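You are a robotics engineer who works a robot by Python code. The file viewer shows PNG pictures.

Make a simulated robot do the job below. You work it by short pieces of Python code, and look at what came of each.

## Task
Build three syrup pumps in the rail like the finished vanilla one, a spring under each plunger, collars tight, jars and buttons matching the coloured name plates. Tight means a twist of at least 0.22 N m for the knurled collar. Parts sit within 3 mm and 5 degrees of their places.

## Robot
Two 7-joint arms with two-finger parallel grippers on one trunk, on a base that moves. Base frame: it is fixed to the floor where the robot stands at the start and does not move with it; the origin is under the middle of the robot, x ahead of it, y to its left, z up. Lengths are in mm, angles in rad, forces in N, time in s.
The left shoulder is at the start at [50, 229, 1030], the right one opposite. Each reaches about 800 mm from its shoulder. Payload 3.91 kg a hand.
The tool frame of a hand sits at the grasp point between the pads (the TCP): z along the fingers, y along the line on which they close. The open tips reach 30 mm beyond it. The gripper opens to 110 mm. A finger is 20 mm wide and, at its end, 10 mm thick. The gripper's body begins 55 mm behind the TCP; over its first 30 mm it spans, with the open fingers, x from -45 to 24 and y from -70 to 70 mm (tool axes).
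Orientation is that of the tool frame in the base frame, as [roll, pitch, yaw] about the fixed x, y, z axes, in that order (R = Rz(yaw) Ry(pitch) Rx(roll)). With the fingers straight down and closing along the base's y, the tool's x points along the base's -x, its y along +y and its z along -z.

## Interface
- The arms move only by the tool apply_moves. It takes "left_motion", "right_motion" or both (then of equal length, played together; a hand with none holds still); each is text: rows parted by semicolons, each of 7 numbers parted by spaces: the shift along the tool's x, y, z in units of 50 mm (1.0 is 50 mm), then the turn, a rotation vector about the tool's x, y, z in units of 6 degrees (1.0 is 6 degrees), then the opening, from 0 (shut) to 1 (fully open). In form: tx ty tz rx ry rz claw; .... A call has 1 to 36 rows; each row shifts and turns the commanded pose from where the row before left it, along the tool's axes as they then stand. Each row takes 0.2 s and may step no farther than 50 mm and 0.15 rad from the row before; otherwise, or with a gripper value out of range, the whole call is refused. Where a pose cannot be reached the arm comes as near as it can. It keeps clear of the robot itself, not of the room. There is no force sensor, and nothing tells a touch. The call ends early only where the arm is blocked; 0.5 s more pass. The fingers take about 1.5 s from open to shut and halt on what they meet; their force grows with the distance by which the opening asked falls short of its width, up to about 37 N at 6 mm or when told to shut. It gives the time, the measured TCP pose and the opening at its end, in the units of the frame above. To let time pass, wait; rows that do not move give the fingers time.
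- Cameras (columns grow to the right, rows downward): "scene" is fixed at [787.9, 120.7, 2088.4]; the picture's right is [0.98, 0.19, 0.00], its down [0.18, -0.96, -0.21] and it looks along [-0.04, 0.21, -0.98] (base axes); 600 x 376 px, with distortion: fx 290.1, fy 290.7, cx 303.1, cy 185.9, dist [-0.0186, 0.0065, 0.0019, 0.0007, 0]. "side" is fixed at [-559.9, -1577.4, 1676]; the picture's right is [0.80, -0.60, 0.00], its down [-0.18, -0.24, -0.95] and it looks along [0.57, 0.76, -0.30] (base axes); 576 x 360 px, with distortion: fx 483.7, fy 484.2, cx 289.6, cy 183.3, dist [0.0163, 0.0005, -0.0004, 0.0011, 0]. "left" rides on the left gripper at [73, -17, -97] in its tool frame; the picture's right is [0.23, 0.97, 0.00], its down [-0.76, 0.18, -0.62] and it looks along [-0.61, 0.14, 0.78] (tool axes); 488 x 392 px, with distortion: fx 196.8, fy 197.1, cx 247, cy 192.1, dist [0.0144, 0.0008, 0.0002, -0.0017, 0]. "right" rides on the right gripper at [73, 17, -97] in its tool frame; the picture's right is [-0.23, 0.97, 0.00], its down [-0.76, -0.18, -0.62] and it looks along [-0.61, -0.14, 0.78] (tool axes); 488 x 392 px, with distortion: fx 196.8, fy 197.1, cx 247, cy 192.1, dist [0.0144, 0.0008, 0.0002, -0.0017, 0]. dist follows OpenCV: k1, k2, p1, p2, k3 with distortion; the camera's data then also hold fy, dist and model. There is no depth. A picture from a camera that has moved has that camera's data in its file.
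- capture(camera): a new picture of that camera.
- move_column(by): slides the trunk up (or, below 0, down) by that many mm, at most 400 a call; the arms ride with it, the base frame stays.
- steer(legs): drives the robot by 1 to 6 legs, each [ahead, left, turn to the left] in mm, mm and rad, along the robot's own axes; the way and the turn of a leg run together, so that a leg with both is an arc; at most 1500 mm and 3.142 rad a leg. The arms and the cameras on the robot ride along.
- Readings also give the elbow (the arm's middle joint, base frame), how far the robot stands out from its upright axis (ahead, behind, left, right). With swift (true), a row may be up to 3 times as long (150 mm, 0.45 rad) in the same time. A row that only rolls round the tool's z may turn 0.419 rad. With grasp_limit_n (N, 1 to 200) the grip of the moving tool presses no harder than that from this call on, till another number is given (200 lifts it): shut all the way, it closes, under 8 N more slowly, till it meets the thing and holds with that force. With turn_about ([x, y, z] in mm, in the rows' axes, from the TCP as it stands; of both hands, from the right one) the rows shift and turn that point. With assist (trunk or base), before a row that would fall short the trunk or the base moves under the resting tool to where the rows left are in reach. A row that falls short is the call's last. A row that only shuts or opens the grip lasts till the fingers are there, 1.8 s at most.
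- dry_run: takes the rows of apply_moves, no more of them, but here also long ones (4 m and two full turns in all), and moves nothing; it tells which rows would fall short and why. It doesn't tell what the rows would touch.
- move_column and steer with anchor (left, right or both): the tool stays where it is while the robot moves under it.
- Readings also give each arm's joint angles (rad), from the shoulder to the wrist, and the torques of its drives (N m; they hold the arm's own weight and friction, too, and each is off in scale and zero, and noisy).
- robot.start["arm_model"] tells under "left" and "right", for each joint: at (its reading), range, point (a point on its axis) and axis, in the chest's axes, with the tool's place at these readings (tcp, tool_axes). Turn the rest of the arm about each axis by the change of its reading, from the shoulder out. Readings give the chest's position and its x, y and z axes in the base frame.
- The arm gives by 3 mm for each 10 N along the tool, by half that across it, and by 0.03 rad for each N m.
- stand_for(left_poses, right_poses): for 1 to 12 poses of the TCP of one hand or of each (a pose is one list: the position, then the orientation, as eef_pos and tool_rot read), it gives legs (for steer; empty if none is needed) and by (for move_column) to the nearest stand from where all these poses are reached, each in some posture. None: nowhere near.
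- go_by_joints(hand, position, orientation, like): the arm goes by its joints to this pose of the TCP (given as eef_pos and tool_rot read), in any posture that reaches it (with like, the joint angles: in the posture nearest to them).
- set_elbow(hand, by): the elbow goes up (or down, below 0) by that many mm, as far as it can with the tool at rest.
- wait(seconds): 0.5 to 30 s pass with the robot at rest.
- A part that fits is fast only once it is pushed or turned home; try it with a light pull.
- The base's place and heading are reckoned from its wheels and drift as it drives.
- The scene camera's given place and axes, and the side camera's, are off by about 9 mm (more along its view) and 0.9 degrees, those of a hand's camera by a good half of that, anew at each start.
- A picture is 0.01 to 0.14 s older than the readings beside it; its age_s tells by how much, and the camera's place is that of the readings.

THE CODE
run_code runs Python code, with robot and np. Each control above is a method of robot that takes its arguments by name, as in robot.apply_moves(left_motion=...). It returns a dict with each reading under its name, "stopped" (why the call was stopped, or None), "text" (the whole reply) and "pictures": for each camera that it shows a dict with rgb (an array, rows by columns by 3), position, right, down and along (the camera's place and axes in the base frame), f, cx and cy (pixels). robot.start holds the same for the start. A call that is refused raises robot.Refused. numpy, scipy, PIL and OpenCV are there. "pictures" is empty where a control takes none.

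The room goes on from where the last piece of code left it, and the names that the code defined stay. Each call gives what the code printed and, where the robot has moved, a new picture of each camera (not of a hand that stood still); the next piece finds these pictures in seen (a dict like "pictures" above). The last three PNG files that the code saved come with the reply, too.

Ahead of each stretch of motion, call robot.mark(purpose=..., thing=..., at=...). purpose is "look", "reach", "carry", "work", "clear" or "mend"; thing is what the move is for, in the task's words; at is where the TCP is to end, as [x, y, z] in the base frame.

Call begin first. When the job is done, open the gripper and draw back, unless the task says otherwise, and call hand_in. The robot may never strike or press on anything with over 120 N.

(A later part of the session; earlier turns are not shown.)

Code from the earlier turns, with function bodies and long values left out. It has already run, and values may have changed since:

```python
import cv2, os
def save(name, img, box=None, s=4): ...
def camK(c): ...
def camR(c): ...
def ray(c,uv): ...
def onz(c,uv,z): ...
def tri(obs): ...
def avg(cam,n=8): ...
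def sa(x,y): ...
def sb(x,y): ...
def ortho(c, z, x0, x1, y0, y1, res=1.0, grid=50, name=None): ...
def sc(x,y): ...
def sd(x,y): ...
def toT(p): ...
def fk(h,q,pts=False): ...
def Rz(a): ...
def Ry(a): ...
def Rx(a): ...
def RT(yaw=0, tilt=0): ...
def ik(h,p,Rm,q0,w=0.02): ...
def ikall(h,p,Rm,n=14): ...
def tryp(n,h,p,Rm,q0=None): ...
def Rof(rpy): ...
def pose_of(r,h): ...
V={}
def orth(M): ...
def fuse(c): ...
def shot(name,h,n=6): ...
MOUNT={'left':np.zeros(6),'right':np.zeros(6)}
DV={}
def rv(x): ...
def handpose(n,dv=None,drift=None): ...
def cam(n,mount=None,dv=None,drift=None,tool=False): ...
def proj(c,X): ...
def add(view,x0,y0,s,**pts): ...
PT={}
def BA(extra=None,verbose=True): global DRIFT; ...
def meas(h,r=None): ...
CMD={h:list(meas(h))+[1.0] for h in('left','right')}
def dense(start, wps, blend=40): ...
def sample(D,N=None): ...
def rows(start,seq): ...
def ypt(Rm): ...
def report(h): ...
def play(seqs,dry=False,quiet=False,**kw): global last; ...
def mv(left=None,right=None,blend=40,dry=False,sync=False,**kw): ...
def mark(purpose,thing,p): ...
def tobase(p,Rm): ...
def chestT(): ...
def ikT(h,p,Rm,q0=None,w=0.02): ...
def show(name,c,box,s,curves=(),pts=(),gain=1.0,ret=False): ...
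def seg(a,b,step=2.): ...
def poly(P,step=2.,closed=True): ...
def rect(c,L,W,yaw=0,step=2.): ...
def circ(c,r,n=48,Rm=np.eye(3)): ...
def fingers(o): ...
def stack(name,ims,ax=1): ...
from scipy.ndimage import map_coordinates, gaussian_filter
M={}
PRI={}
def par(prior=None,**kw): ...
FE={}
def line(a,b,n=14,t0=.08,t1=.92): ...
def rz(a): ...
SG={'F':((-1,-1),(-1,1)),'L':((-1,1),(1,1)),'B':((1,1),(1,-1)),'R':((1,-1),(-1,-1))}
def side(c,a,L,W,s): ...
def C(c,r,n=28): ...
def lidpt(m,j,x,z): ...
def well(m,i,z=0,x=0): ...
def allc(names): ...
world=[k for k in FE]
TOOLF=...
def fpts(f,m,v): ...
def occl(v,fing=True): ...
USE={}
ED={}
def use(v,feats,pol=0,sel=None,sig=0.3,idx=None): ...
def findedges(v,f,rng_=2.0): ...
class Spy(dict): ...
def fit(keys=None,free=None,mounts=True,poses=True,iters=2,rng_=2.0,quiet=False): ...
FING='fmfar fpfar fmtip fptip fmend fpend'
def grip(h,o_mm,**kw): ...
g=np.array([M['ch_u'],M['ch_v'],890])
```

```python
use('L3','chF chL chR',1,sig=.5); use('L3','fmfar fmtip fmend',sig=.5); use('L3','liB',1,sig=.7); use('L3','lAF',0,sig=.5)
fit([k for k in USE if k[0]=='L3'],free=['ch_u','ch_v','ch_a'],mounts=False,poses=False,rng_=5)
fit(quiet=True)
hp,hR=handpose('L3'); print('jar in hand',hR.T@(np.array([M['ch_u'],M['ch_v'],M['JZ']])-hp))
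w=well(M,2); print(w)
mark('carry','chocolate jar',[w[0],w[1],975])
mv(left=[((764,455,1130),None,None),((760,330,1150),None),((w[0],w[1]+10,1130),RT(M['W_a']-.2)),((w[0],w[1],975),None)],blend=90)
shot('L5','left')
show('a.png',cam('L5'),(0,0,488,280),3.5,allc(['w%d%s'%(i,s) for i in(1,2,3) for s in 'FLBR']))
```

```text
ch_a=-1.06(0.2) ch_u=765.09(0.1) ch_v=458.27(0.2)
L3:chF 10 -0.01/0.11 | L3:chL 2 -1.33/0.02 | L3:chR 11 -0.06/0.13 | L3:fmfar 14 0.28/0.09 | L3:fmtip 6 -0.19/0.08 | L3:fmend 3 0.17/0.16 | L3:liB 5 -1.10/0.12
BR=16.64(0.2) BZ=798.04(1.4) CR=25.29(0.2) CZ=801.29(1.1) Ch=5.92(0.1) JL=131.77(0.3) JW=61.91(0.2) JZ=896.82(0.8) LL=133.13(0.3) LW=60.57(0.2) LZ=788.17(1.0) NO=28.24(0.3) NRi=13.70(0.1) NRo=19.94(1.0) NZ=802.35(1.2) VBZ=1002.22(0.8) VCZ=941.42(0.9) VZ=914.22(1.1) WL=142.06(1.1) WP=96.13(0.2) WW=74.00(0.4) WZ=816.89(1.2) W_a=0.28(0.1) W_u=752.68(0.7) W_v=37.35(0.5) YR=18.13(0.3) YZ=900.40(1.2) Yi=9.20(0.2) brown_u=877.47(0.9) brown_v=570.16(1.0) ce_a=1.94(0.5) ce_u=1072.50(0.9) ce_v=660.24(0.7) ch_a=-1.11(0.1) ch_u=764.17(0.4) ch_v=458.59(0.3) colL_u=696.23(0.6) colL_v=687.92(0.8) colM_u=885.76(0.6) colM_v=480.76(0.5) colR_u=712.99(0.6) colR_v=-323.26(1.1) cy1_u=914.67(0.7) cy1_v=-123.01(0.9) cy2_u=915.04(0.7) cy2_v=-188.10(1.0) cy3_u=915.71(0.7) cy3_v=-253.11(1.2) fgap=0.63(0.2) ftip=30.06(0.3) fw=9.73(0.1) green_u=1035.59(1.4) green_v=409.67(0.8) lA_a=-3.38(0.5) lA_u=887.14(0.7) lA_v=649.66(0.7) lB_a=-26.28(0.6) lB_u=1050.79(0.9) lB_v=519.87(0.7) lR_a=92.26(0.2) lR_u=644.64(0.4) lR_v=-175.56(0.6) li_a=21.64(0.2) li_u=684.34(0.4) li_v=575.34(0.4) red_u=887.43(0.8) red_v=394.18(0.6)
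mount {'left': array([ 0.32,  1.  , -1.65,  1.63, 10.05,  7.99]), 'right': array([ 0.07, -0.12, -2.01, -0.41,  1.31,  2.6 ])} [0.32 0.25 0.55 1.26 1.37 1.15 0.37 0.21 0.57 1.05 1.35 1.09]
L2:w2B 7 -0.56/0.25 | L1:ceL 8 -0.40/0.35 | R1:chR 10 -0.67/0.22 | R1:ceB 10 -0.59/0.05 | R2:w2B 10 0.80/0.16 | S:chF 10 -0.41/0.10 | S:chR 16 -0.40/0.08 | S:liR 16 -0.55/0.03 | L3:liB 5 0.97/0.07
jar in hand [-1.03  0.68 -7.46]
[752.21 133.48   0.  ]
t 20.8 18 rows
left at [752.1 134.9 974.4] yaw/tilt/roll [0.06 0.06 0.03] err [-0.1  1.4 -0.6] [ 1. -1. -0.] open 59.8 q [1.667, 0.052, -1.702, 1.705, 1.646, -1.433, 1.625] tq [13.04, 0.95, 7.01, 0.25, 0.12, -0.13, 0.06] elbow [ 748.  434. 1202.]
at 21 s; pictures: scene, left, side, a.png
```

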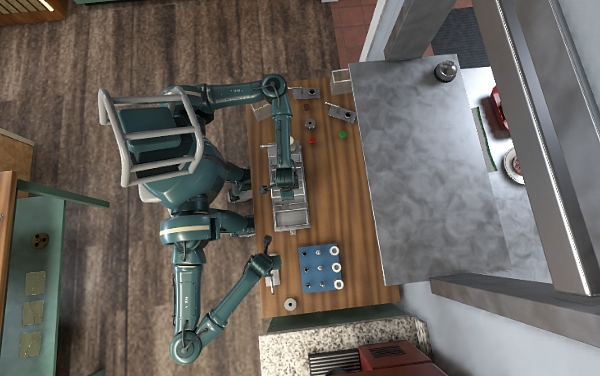

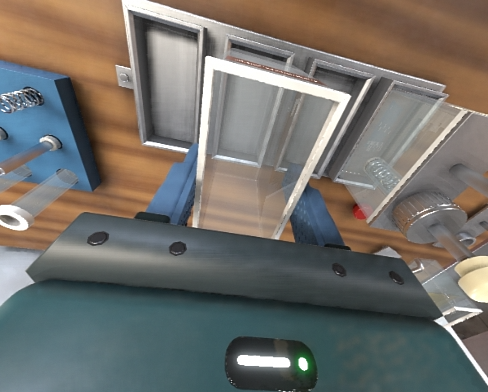

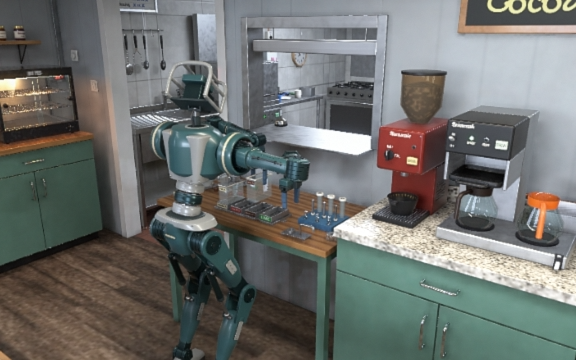

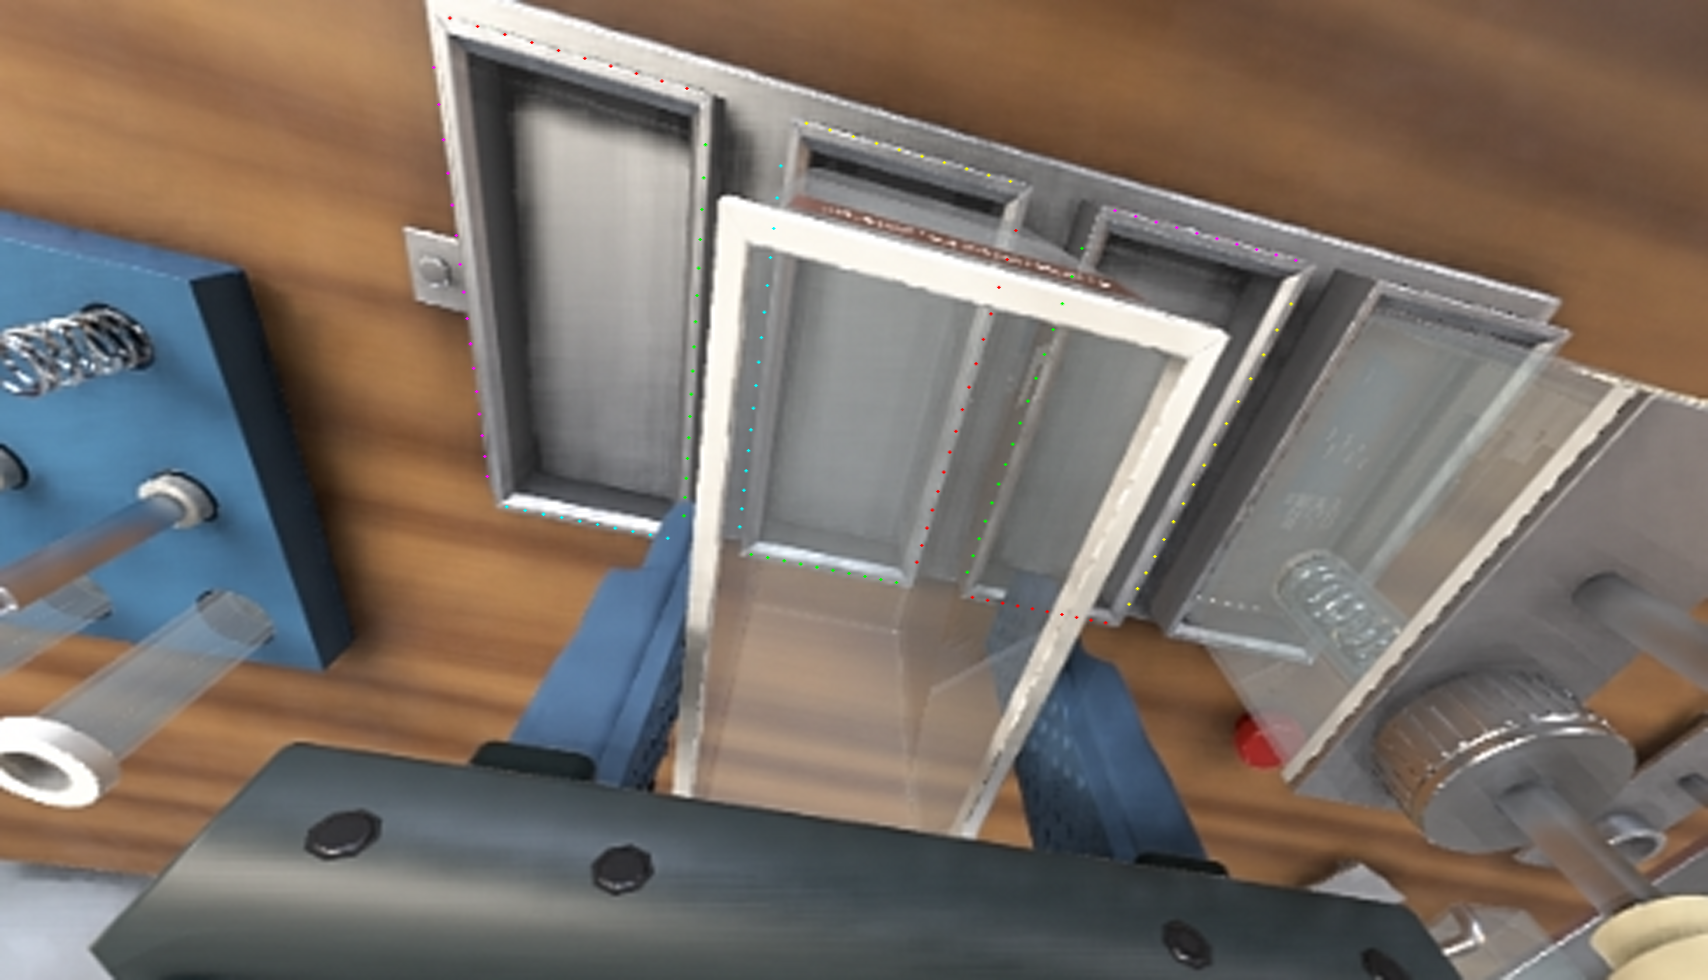

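```python
use('L5','w1B w2B',1,sig=.5); use('L5','w2F w3F',0,sig=.7); use('L5','w3L',1,sig=.6,idx=list(range(0,14))); use('L5','w1L',1,sig=.6,idx=list(range(0,10))); use('L5','cy1',1,'far'); use('L5','cy1hole',-1); use('L5','vcol',0,'far',.5); use('L5','vlB',0,sig=.6,idx=[6,7,8,9])
fit(quiet=True)
hp,hR=handpose('L5'); print(hp,CMD['left'][0],DV['L5'])
w=well(M,2); off=hp-CMD['left'][0]
t=np.array([w[0]-1.0-off[0]*.7,w[1]-.3-off[1]*.7,903.5]); print(t)
mark('carry','chocolate jar',t)
mv(left=[((t[0],t[1],940),RT(M['W_a']),None,30),(t,None,None,14)])
shot('L6','left')
show('a.png',cam('L6'),(0,0,488,280),3.5,allc(['w%d%s'%(i,s) for i in(1,2,3) for s in 'FLBR']))
```

```text
BR=16.62(0.2) BZ=798.99(1.4) CR=25.14(0.1) CZ=802.48(1.0) Ch=5.93(0.1) JL=131.49(0.3) JW=61.59(0.2) JZ=897.75(0.7) LL=132.92(0.3) LW=60.45(0.2) LZ=789.07(0.9) NO=28.34(0.2) NRi=13.67(0.1) NRo=19.71(1.0) NZ=803.47(1.1) VBZ=1002.69(0.8) VCZ=942.80(0.7) VZ=915.20(0.9) WL=142.26(0.5) WP=96.11(0.2) WW=74.16(0.4) WZ=816.95(0.9) W_a=0.23(0.1) W_u=752.15(0.4) W_v=37.56(0.4) YR=18.06(0.2) YZ=901.86(0.9) Yi=9.36(0.2) brown_u=877.02(0.9) brown_v=569.86(1.0) ce_a=1.96(0.5) ce_u=1071.59(0.8) ce_v=659.60(0.7) ch_a=-1.12(0.1) ch_u=763.89(0.4) ch_v=458.53(0.3) colL_u=696.24(0.6) colL_v=687.33(0.8) colM_u=885.27(0.6) colM_v=480.58(0.5) colR_u=712.96(0.5) colR_v=-322.28(1.1) cy1_u=914.22(0.6) cy1_v=-121.75(0.7) cy2_u=914.50(0.6) cy2_v=-186.78(0.9) cy3_u=915.18(0.7) cy3_v=-251.60(1.0) fgap=0.72(0.2) ftip=30.07(0.3) fw=9.75(0.1) green_u=1034.88(1.4) green_v=409.63(0.7) lA_a=-3.39(0.4) lA_u=886.66(0.7) lA_v=649.23(0.7) lB_a=-26.29(0.6) lB_u=1050.10(0.9) lB_v=519.65(0.6) lR_a=92.27(0.2) lR_u=644.68(0.4) lR_v=-175.01(0.6) li_a=21.62(0.2) li_u=684.32(0.4) li_v=575.06(0.4) red_u=886.99(0.8) red_v=394.12(0.6)
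mount {'left': array([ 0.48,  1.1 , -1.8 ,  2.4 ,  9.66,  8.42]), 'right': array([ 0.2 , -0.12, -2.28, -0.4 ,  1.56,  2.14])} [0.31 0.22 0.53 1.03 1.3  1.03 0.35 0.21 0.54 1.03 1.31 1.05]
L2:w2B 7 -0.57/0.38 | L1:ceL 8 -0.43/0.34 | L1:vlL 16 -0.43/0.71 | R1:chR 10 -0.87/0.19 | R1:ceB 10 -0.58/0.05 | R1:w3B 10 -0.40/0.45 | R2:w2B 10 0.70/0.18 | S:chF 10 -0.41/0.10 | S:chR 16 -0.42/0.08 | S:liR 16 -0.58/0.03 | L5:w2B 10 0.83/0.11
[752.52 134.31 974.37] [752.21 133.48 975.  ] [ 0.04 -0.49 -0.05 -0.65 -0.36 -0.16]
[750.55 132.79 903.5 ]
t 22.3 6 rows
left at [752.6 133.9 906.6] yaw/tilt/roll [ 0.29  0.17 -0.09] err [2.1 1.1 3.1] [-2. -3.  1.] open 59.8 q [1.545, 0.03, -1.801, 1.67, 1.518, -1.344, 1.637] tq [10.18, -1.74, 5.7, 1.23, 0.54, 0.06, -0.1] elbow [ 746.  425. 1166.]
at 22 s; pictures: scene, left, side, a.png
```

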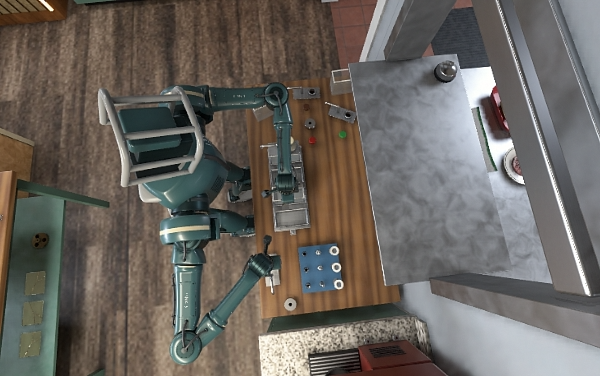

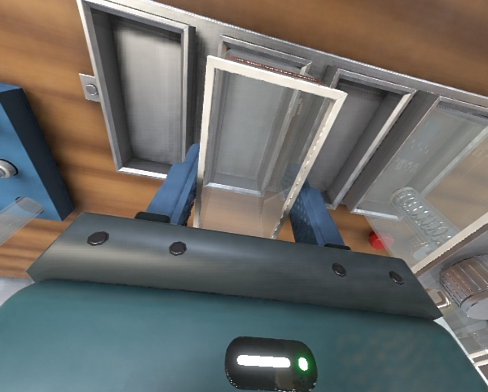

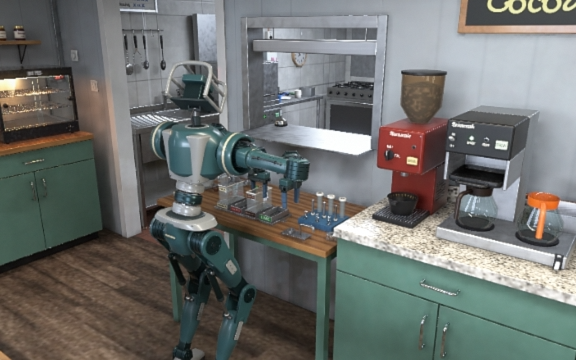

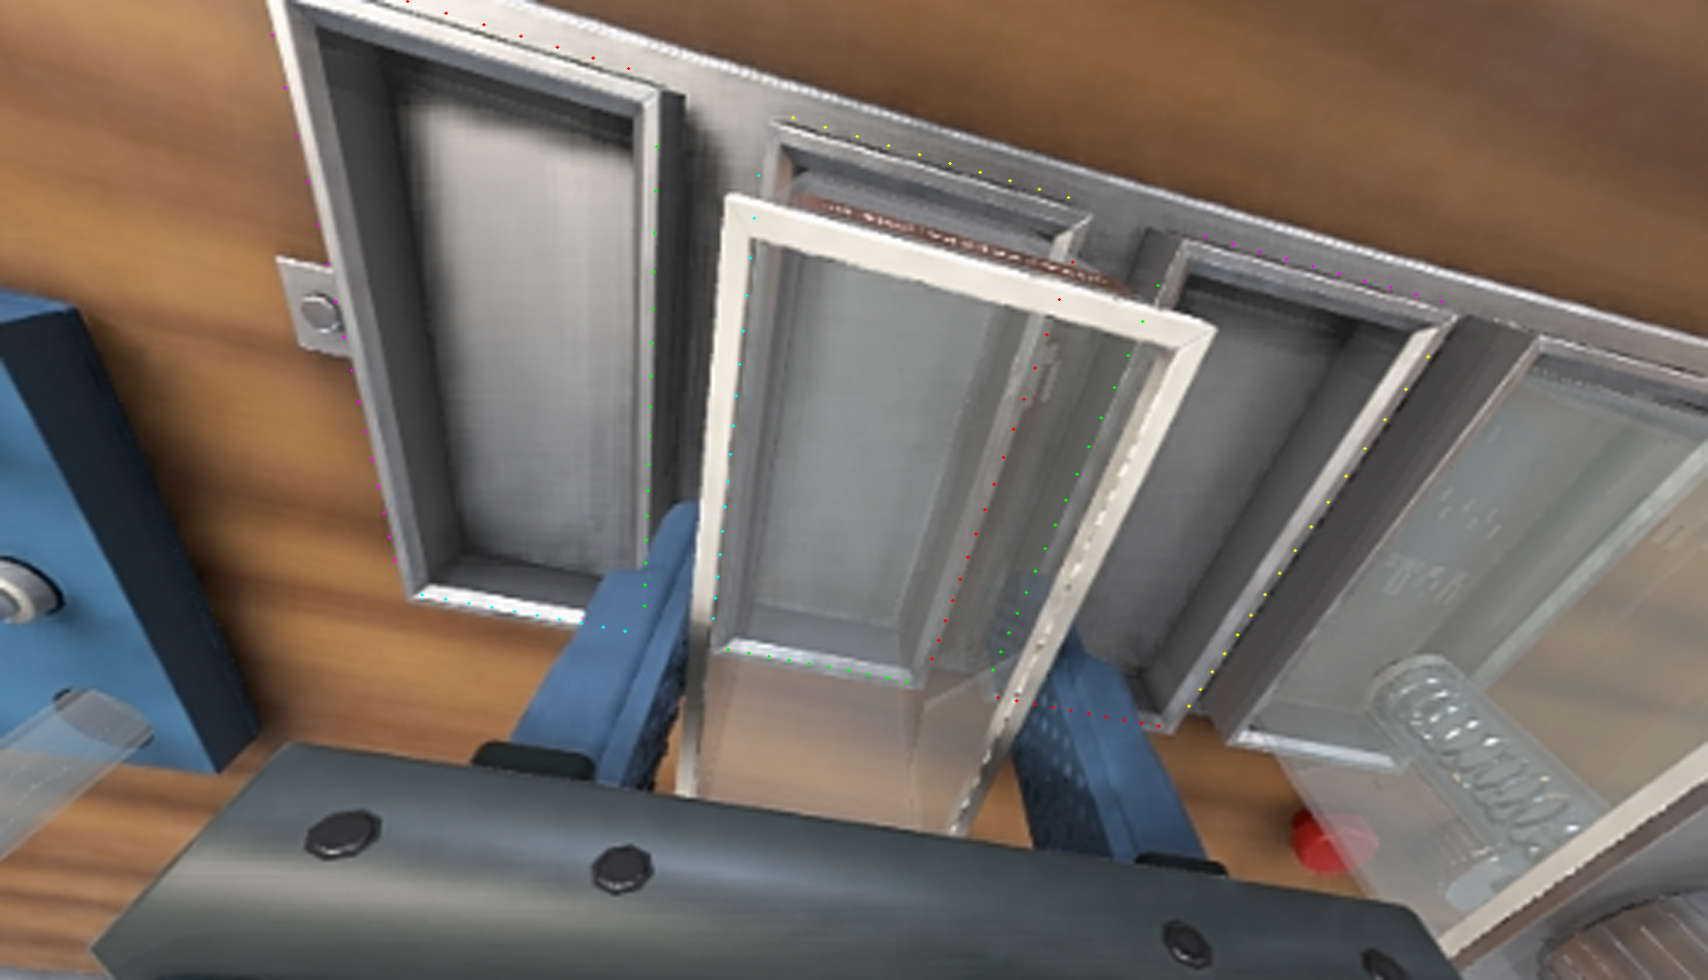

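```python
p=CMD['left'][0].copy()
mark('clear','chocolate jar',p+[0,0,60])
play({'left':[(p+[1,.5,2],CMD['left'][1],76/110.)]*2})
g=np.array([M['li_u'],M['li_v'],890])
mv(left=[(p+[1,.5,70],None,None)])
shot('L7','left')
mark('reach','lime jar',g+[0,0,90])
mv(left=[((748,165,1075),None,80),((700,520,1075),RT(18)),(g+[0,0,90],RT(M['li_a']))],blend=70)
shot('L8','left')
show('a.png',cam('L7'),(60,0,440,260),4,[rect(well(M,2,914),M['JL'],M['JW'],M['W_a'],5)])
show('b.png',cam('L8'),(0,0,488,260),3.5,allc(['liF','liL','liB','liR','colL','colM','brown','lAF','lAR']))
```

```text
t 22.9 2 rows
left at [751.5 132.9 906.6] yaw/tilt/roll [ 0.29  0.06 -0.09] err [-0.1 -0.4  1.1] [-2. -1.  1.] open 75.8 q [1.545, 0.03, -1.801, 1.67, 1.518, -1.344, 1.637] tq [12.75, 0.16, 6.59, 0.79, 0.08, -0.09, 0.08] elbow [ 752.  426. 1164.]
t 24.2 4 rows
left at [751.4 133.6 973.1] yaw/tilt/roll [ 0.29  0.17 -0.09] err [-0.2  0.3 -0.4] [-2. -3.  1.] open 75.8 q [1.651, 0.052, -1.696, 1.709, 1.632, -1.442, 1.635] tq [12.22, 0.06, 6.42, -0.18, 0.12, -0.09, 0.02] elbow [ 746.  433. 1202.]
t 27.8 15 rows
left at [685.7 574.9 980.9] yaw/tilt/roll [21.84 -0.23 -0.09] err [ 1.4 -0.2  0.9] [-3.  3.  4.] open 79.9 q [1.611, 1.628, -1.637, 2.297, 1.555, -1.553, 1.03] tq [4.09, -0.78, 5.57, 0.28, 0.16, -0.01, 0.06] elbow [ 435.  741. 1176.]
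at 28 s; pictures: scene, left, side, a.png, b.png
```

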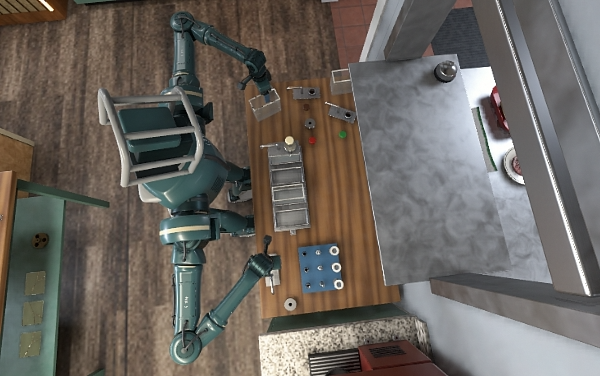

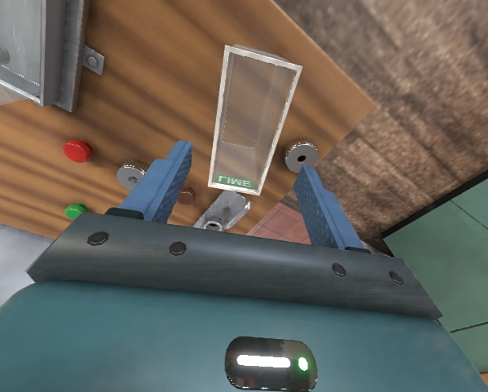

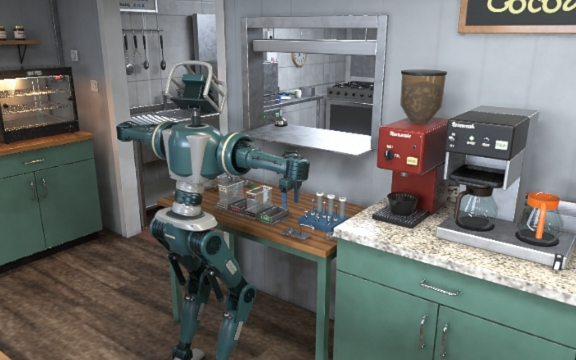

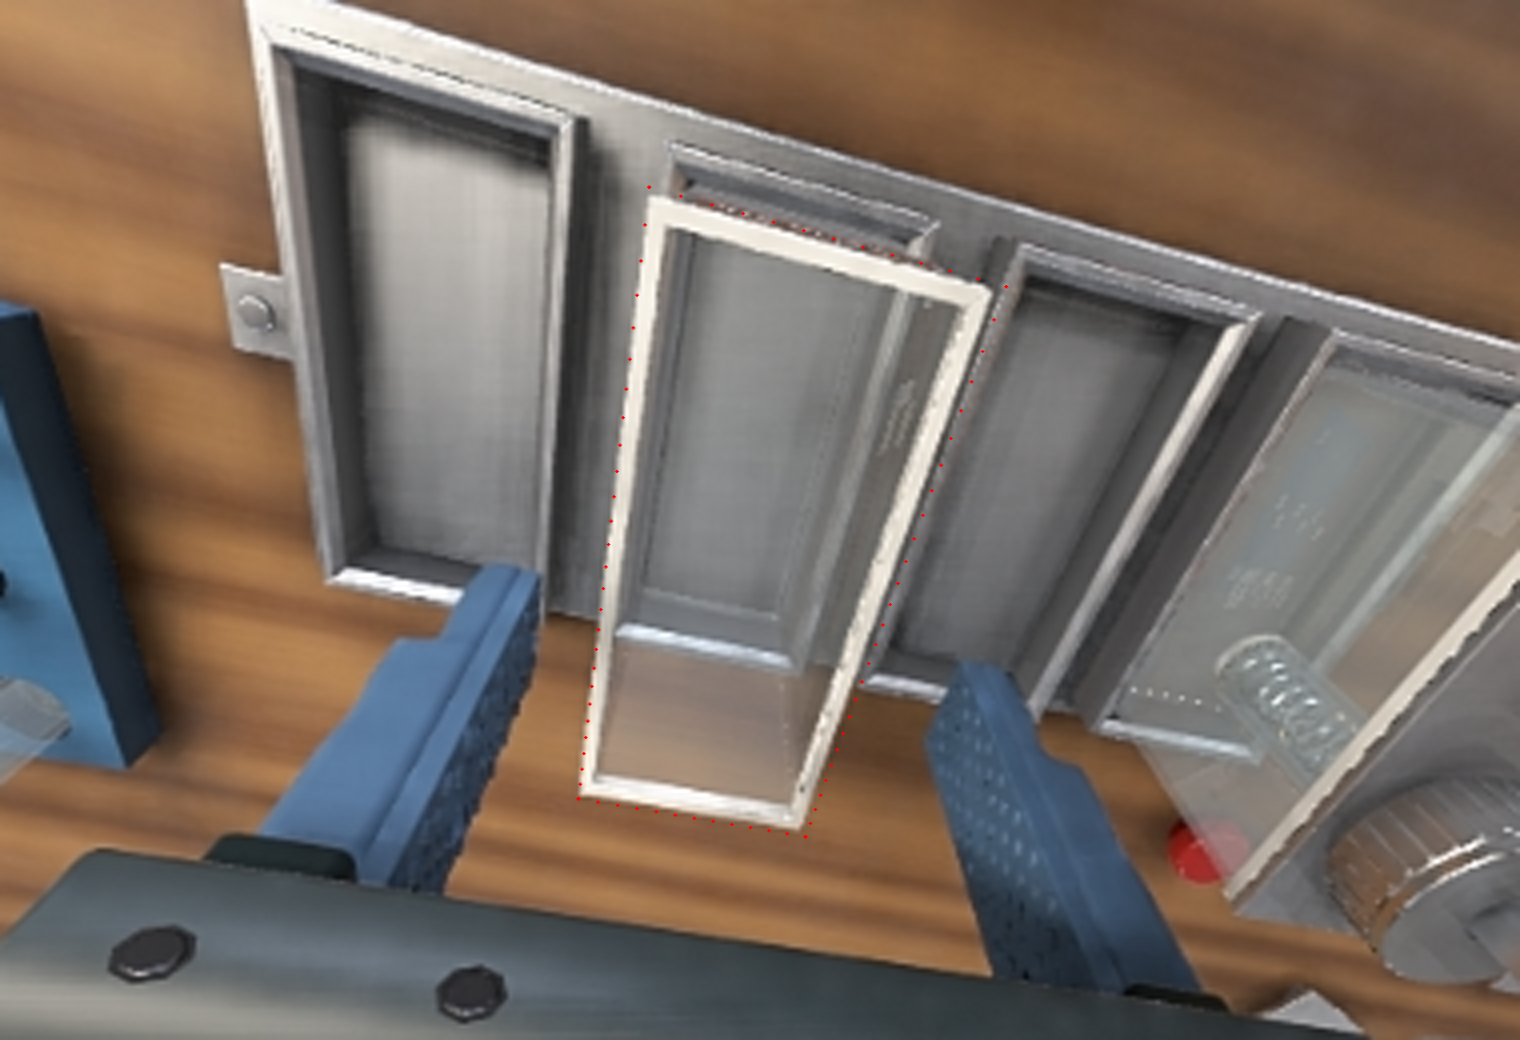

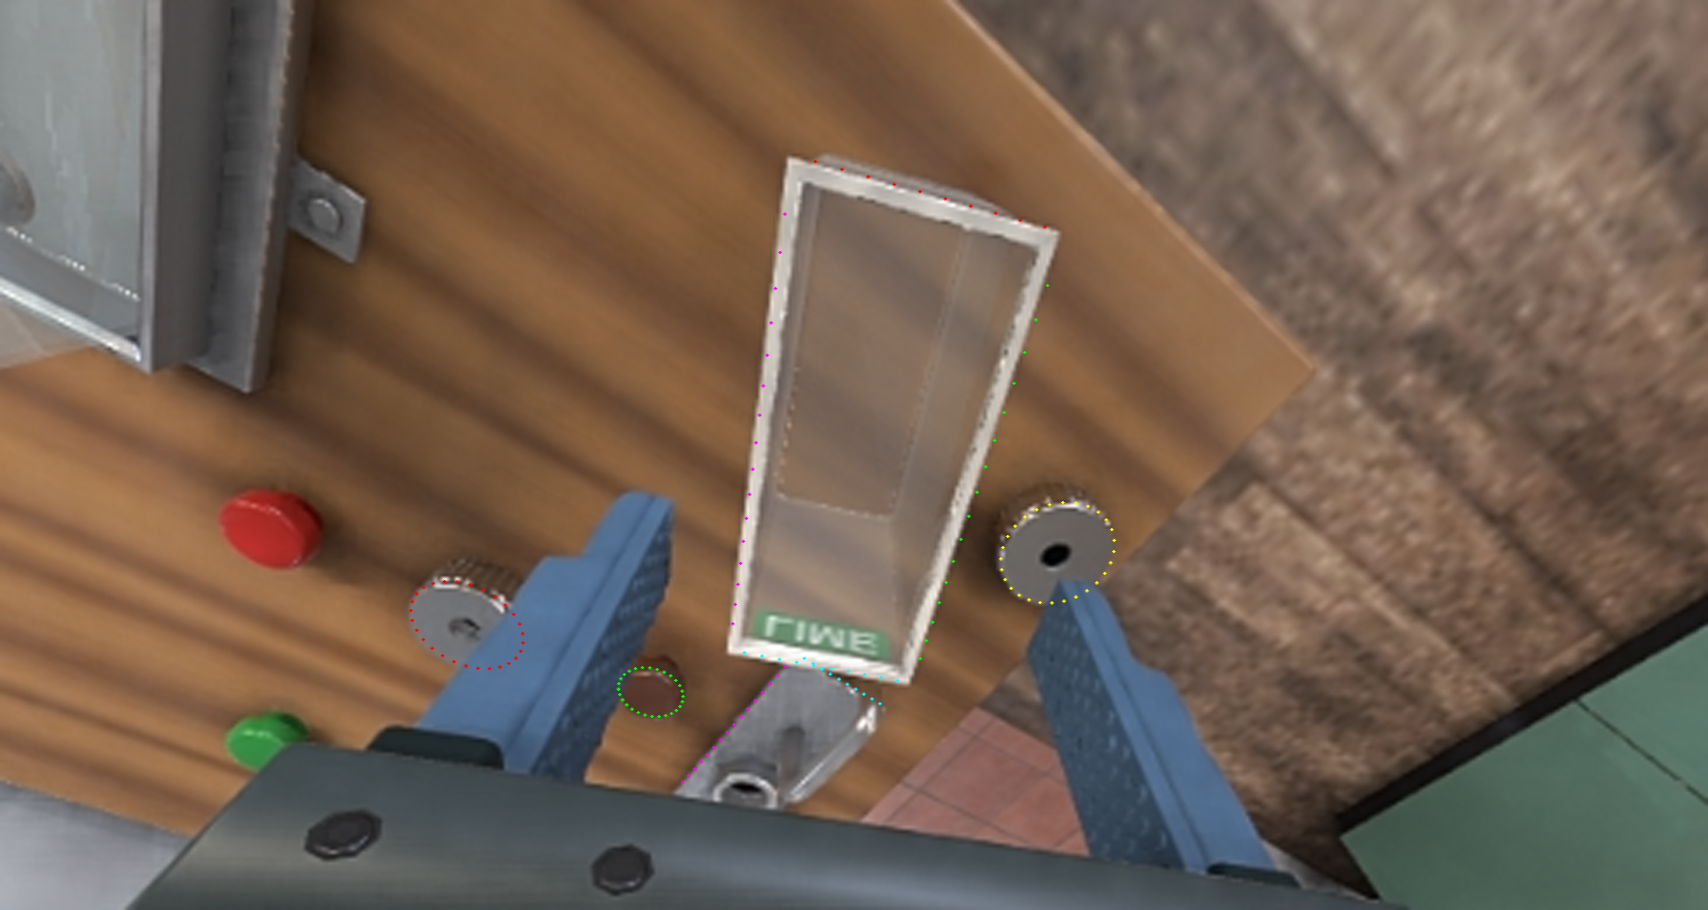

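```python
par(JZW=911)
for i in(1,2,3):
    w=well(M,i); par(3,**{'j%d_u'%i:w[0],'j%d_v'%i:w[1],'j%d_a'%i:0.2})
    for s in'FLBR': FE['j%d%s'%(i,s)]=lambda m,i=i,s=s: side((m['j%d_u'%i],m['j%d_v'%i],m['JZW']),m['j%d_a'%i],m['JL'],m['JW'],s)
use('L7','j2F j2L j2B j2R',1); use('L7','w1B',1,sig=.5); use('L7','w3L',1,sig=.6,idx=list(range(0,12)));use('L7',FING,sig=.5)
use('L8','liF liL liB liR',1); use('L8','colL colM red brown',0,'far',.4); use('L8','colLhole',-1); use('L8','lAR',0,sig=.5); use('L8',FING,sig=.5)
USE.pop(('L5','w2B')); USE.pop(('R2','w2B'))
fit([k for k in USE if k[0]=='L7'],free=['j2_u','j2_v','j2_a','JZW'],mounts=False,poses=False,rng_=3)
fit(quiet=True)
g=np.array([M['li_u'],M['li_v'],890])
mark('reach','lime jar',g)
mv(left=[(g+[-.5,0,0],RT(M['li_a']-.2),None,30)])
shot('L9','left')
grip('left',0,grasp_limit_n=25)
```

```text
JZW=910.12(0.3) j2_a=0.21(0.2) j2_u=752.82(0.1) j2_v=133.02(0.1)
L7:j2F 10 -0.06/0.08 | L7:j2L 16 0.40/0.05 | L7:j2B 10 -0.26/0.04 | L7:j2R 16 0.32/0.06 | L7:w1B 5 0.07/0.13 | L7:w3L 12 0.47/0.03 | L7:fmfar 14 -0.13/0.14 | L7:fpfar 14 -0.05/0.04 | L7:fmtip 6 -0.11/0.09 | L7:fptip 6 0.06/0.11 | L7:fmend 3 -0.02/0.17
BR=16.53(0.2) BZ=799.36(1.0) CR=25.14(0.1) CZ=802.70(0.8) Ch=5.92(0.1) JL=131.31(0.2) JW=61.05(0.1) JZ=898.50(0.7) JZW=910.56(0.8) LL=132.87(0.3) LW=60.44(0.2) LZ=789.07(0.9) NO=28.26(0.2) NRi=13.67(0.1) NRo=19.77(1.0) NZ=803.32(1.1) VBZ=1002.87(0.7) VCZ=942.73(0.7) VZ=914.99(0.8) WL=142.58(0.5) WP=96.13(0.2) WW=74.16(0.4) WZ=816.82(0.8) W_a=0.19(0.1) W_u=752.13(0.4) W_v=37.45(0.4) YR=18.08(0.2) YZ=901.57(0.9) Yi=9.36(0.2) brown_u=877.11(0.8) brown_v=569.58(0.7) ce_a=1.74(0.5) ce_u=1071.37(0.8) ce_v=658.67(0.6) ch_a=-1.17(0.1) ch_u=763.95(0.3) ch_v=458.29(0.2) colL_u=696.47(0.5) colL_v=686.96(0.6) colM_u=885.37(0.5) colM_v=480.35(0.4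) colR_u=712.89(0.5) colR_v=-322.08(0.9) cy1_u=914.26(0.6) cy1_v=-121.94(0.7) cy2_u=914.60(0.6) cy2_v=-187.00(0.9) cy3_u=915.27(0.7) cy3_v=-251.86(1.0) fgap=0.66(0.1) ftip=30.07(0.3) fw=9.76(0.1) green_u=1035.02(1.3) green_v=409.40(0.7) j2_a=0.17(0.2) j2_u=752.85(0.4) j2_v=133.16(0.4) lA_a=-3.37(0.4) lA_u=886.82(0.6) lA_v=649.03(0.6) lB_a=-26.33(0.6) lB_u=1050.26(0.9) lB_v=519.47(0.6) lR_a=92.27(0.2) lR_u=644.69(0.4) lR_v=-174.99(0.6) li_a=21.70(0.1) li_u=684.57(0.4) li_v=574.54(0.3) red_u=887.52(0.7) red_v=394.43(0.5)
mount {'left': array([ 0.37,  1.12, -1.66,  2.3 ,  9.89,  8.77]), 'right': array([ 0.12, -0.13, -2.14, -0.34,  1.59,  2.22])} [0.29 0.19 0.5  0.92 1.22 0.93 0.31 0.2  0.5  1.01 1.27 1.02]
L2:w2B 7 -0.46/0.53 | L1:ceL 8 -0.54/0.35 | R1:chR 8 -1.04/0.06 | R1:ceB 10 -0.49/0.06 | S:chF 10 -0.40/0.10 | S:chR 16 -0.54/0.08 | S:liR 16 -0.64/0.03 | L5:w1B 8 0.57/0.12
t 29.2 5 rows
left at [685.5 574.4 889.7] yaw/tilt/roll [21.84 -0.11 -0.03] err [ 1.4 -0.1 -0.3] [-1.  2.  6.] open 79.9 q [1.407, 1.573, -1.784, 2.241, 1.335, -1.279, 1.066] tq [4.34, 1.09, 4.85, 1.71, -0.02, 0.01, 0.07] elbow [ 451.  743. 1170.]
t 30.4 1 rows
left at [685.6 574.3 889.6] yaw/tilt/roll [21.43 -0.29  0.03] err [ 1.5 -0.2 -0.4] [-1.  5. -1.] open 59.8 q [1.407, 1.573, -1.782, 2.241, 1.333, -1.279, 1.059] tq [4.72, 1.24, 5.02, 1.27, 0.05, -0.21, 0.09] elbow [ 451.  743. 1170.]
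at 30 s; pictures: scene, left, side
```

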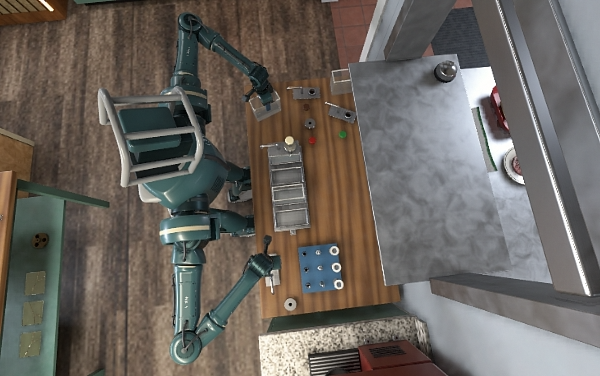

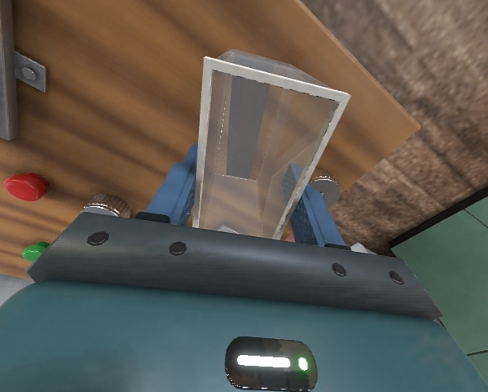

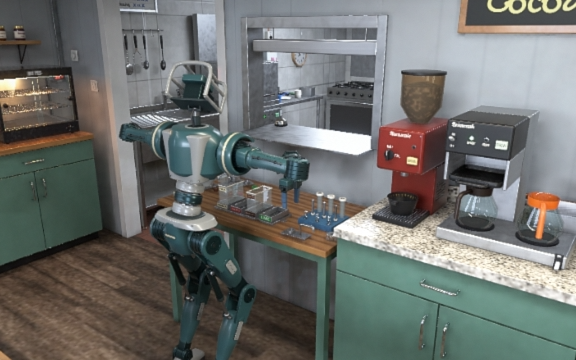

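```python
use('L9','liF liL liR',1,sig=.5); use('L9','red',0,'far'); 
fit([k for k in USE if k[0]=='L9'],free=['li_a'],mounts=False,rng_=3)
hp,hR=handpose('L9'); jin=hR.T@(np.array([M['li_u'],M['li_v'],M['JZ']])-hp); print('jar in hand',jin)
w=well(M,1); t=np.array([w[0]+.6,w[1]-.3,0])-RT(-180)@jin; t[2]=975; print(t)
wp=[((684.5,574.5,950),None),((690,555,1140),RT(-25)),((725,320,1155),RT(-85)),((750,60,1135),RT(-150)),((t[0],t[1],1040),RT(-179.8)),(t,None)]
mv(left=wp,blend=80,dry=True)
mark('carry','lime jar',t)
mv(left=wp,blend=80)
shot('L10','left')
show('a.png',cam('L10'),(0,0,488,280),3.5,allc(['w1F','w1L','w1B','w1R','j2F','j2L','j2B','j2R']))
```

```text
li_a=21.79(0.2)
L9:liF 10 -0.03/0.01 | L9:liL 6 0.20/0.05 | L9:liR 10 0.08/0.07 | L9:red 11 -0.36/0.23
jar in hand [-0.66 -0.06 -9.09]
[753.4   37.09 975.  ]
31 rows: every row is in reach
t 37.2 31 rows
left at [754.4  37.1 975.3] yaw/tilt/roll [-179.86    0.06   -0.09] err [ 1.  -0.   0.3] [ 2.  1. -1.] open 59.8 q [1.569, -0.26, -1.611, 1.326, 1.58, -1.532, -1.567] tq [12.94, -0.3, 6.96, 0.32, 0.13, -0.14, 0.09] elbow [ 735.  334. 1175.]
at 37 s; pictures: scene, left, side, a.png
```

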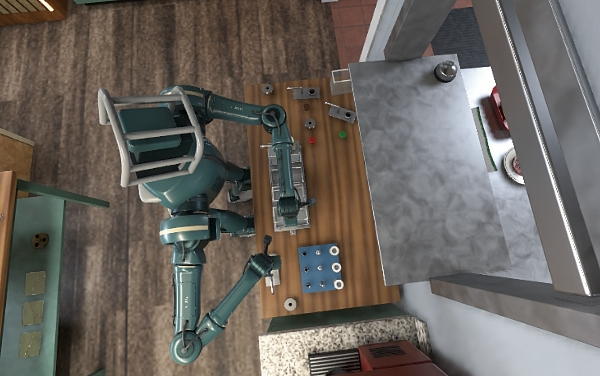

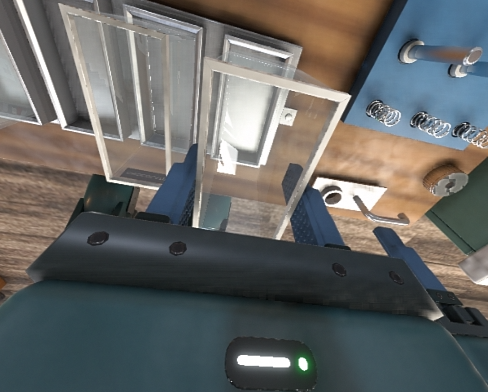

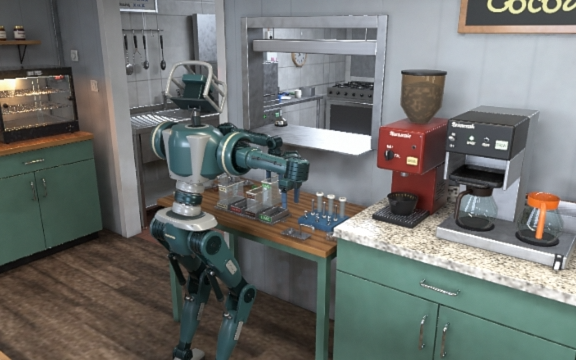

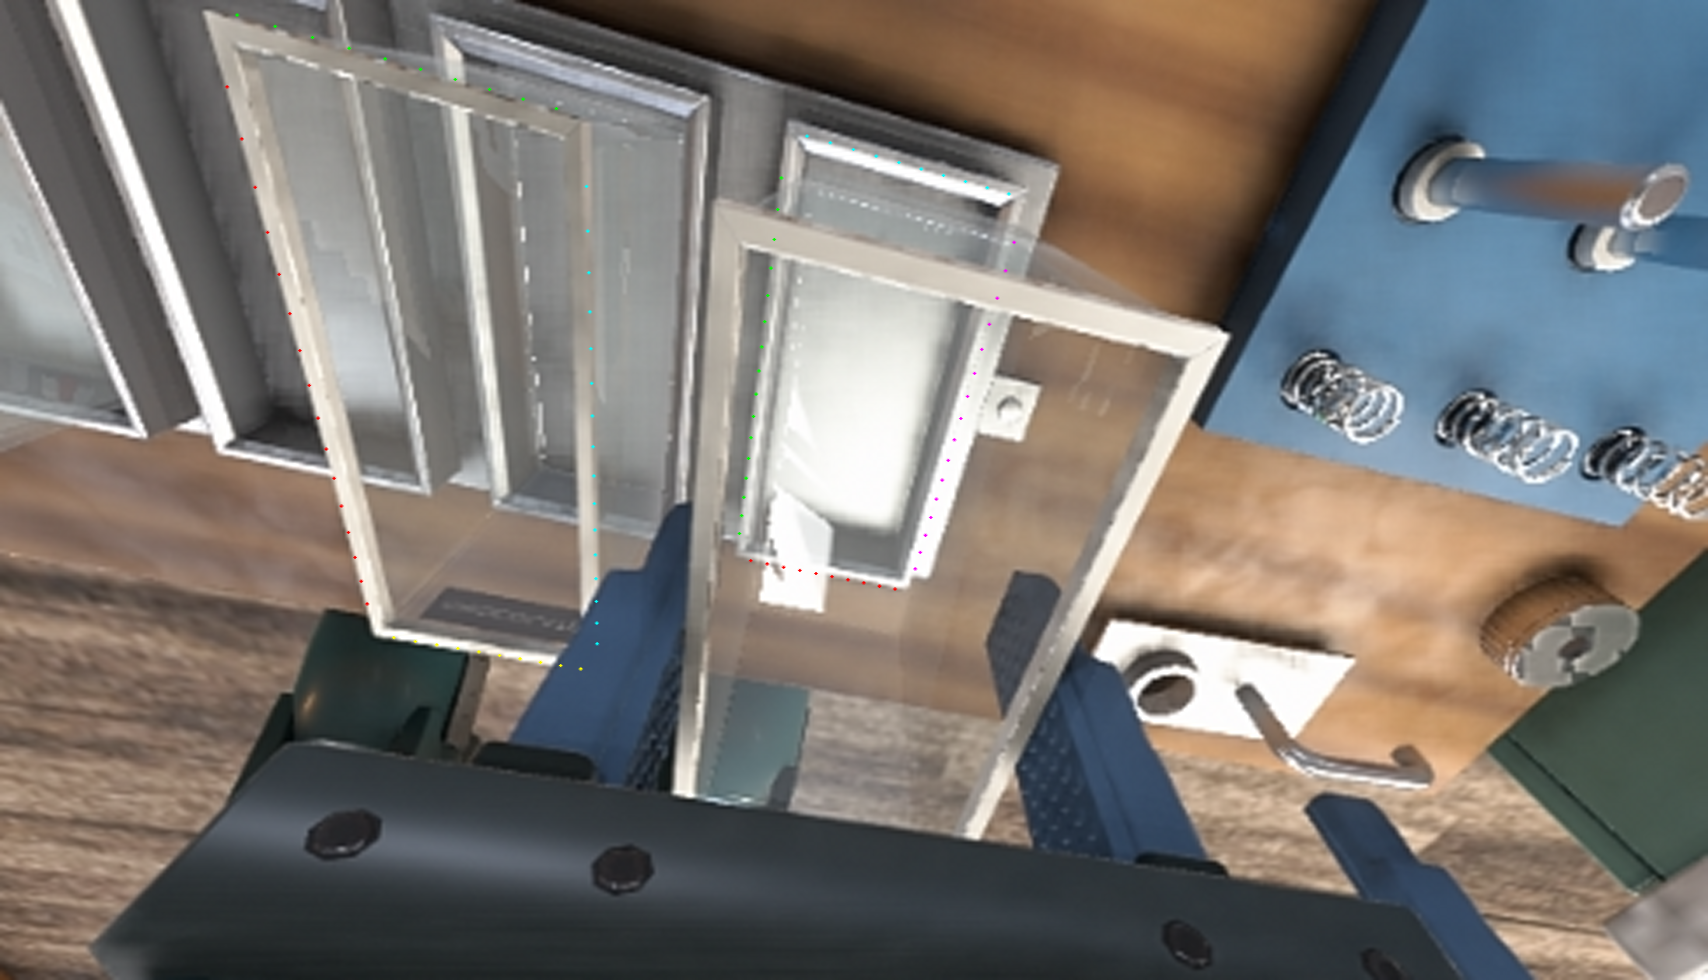

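```python
use('L10','j2F j2L j2B j2R',0,sig=.4); use('L10','lRL lRF lRR',1,sig=.4); use('L10','lRhole',-1,sig=.5); use('L10','colR',0,'far',.6)
for k in[k for k in USE if k[1][0]=='w' and k[1][2] in'BF']: pass
fit(quiet=True)
hp,hR=handpose('L10'); print(hp,DV['L10'])
hp9,hR9=handpose('L9'); jin=hR9.T@(np.array([M['li_u'],M['li_v'],M['JZ']])-hp9); print(jin,'jar now',hp+hR@jin)
jc=hp+hR@jin
stack('a.png',[show(0,cam('L10'),(200,25,310,180),7,allc(['w1F','w1L','w1B','w1R']),ret=1),show(0,cam('L5'),(110,0,220,160),7,allc(['w1F','w1L','w1B','w1R']),ret=1)])
show('b.png',cam('L7'),(300,60,488,260),6,[rect(well(M,4,M['JZW']),M['JL'],M['JW'],M['W_a'],5),rect(well(M,4,M['VZ']),M['LL'],M['LW'],M['W_a'],5)])
```

```text
BR=16.31(0.2) BZ=800.86(0.8) CR=25.11(0.1) CZ=803.15(0.7) Ch=5.91(0.1) JL=131.17(0.2) JW=60.95(0.1) JZ=898.74(0.5) JZW=910.82(0.6) LL=132.75(0.3) LW=60.38(0.2) LZ=789.43(0.8) NO=28.26(0.2) NRi=13.65(0.1) NRo=19.72(1.0) NZ=803.73(0.9) VBZ=1003.27(0.7) VCZ=942.83(0.6) VZ=915.14(0.8) WL=142.51(0.5) WP=96.12(0.2) WW=74.16(0.4) WZ=817.03(0.8) W_a=0.18(0.1) W_u=752.07(0.4) W_v=37.43(0.4) YR=18.07(0.2) YZ=901.80(0.8) Yi=9.35(0.2) brown_u=876.40(0.7) brown_v=568.99(0.6) ce_a=1.76(0.5) ce_u=1070.95(0.7) ce_v=658.25(0.5) ch_a=-1.19(0.1) ch_u=763.93(0.3) ch_v=458.16(0.2) colL_u=696.58(0.4) colL_v=686.44(0.5) colM_u=885.21(0.5) colM_v=480.08(0.3) colR_u=712.89(0.5) colR_v=-321.74(0.8) cy1_u=914.09(0.6) cy1_v=-121.83(0.7) cy2_u=914.46(0.6) cy2_v=-186.86(0.8) cy3_u=915.13(0.6) cy3_v=-251.68(0.9) fgap=0.68(0.1) ftip=30.07(0.3) fw=9.77(0.1) green_u=1034.11(1.2) green_v=408.73(1.1) j2_a=0.19(0.1) j2_u=752.66(0.3) j2_v=133.25(0.3) lA_a=-3.38(0.4) lA_u=886.70(0.5) lA_v=648.63(0.5) lB_a=-26.34(0.6) lB_u=1049.98(0.7) lB_v=519.20(0.6) lR_a=92.25(0.2) lR_u=644.69(0.4) lR_v=-174.79(0.5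) li_a=21.72(0.1) li_u=684.67(0.3) li_v=574.25(0.3) red_u=887.17(0.6) red_v=394.29(0.4)
mount {'left': array([ 0.39,  1.18, -1.69,  2.6 ,  9.86,  9.05]), 'right': array([ 0.14, -0.13, -2.17, -0.31,  1.62,  2.2 ])} [0.25 0.16 0.44 0.75 1.1  0.85 0.29 0.19 0.45 0.99 1.22 0.99]
L2:w2B 7 -0.60/0.43 | L1:ceL 8 -0.55/0.35 | R1:chR 8 -1.05/0.08 | R1:ceB 10 -0.56/0.06 | S:chF 10 -0.43/0.09 | S:chR 16 -0.56/0.08 | S:liF 10 -0.42/0.07 | S:liR 16 -0.64/0.03 | L5:w1B 8 0.55/0.12
[755.07  36.17 974.98] [ 0.11 -0.12 -0.01  0.01 -0.05 -0.16]
[-0.57 -0.09 -9.06] jar now [754.51  36.26 984.04]
at 37 s; pictures: a.png, b.png
```

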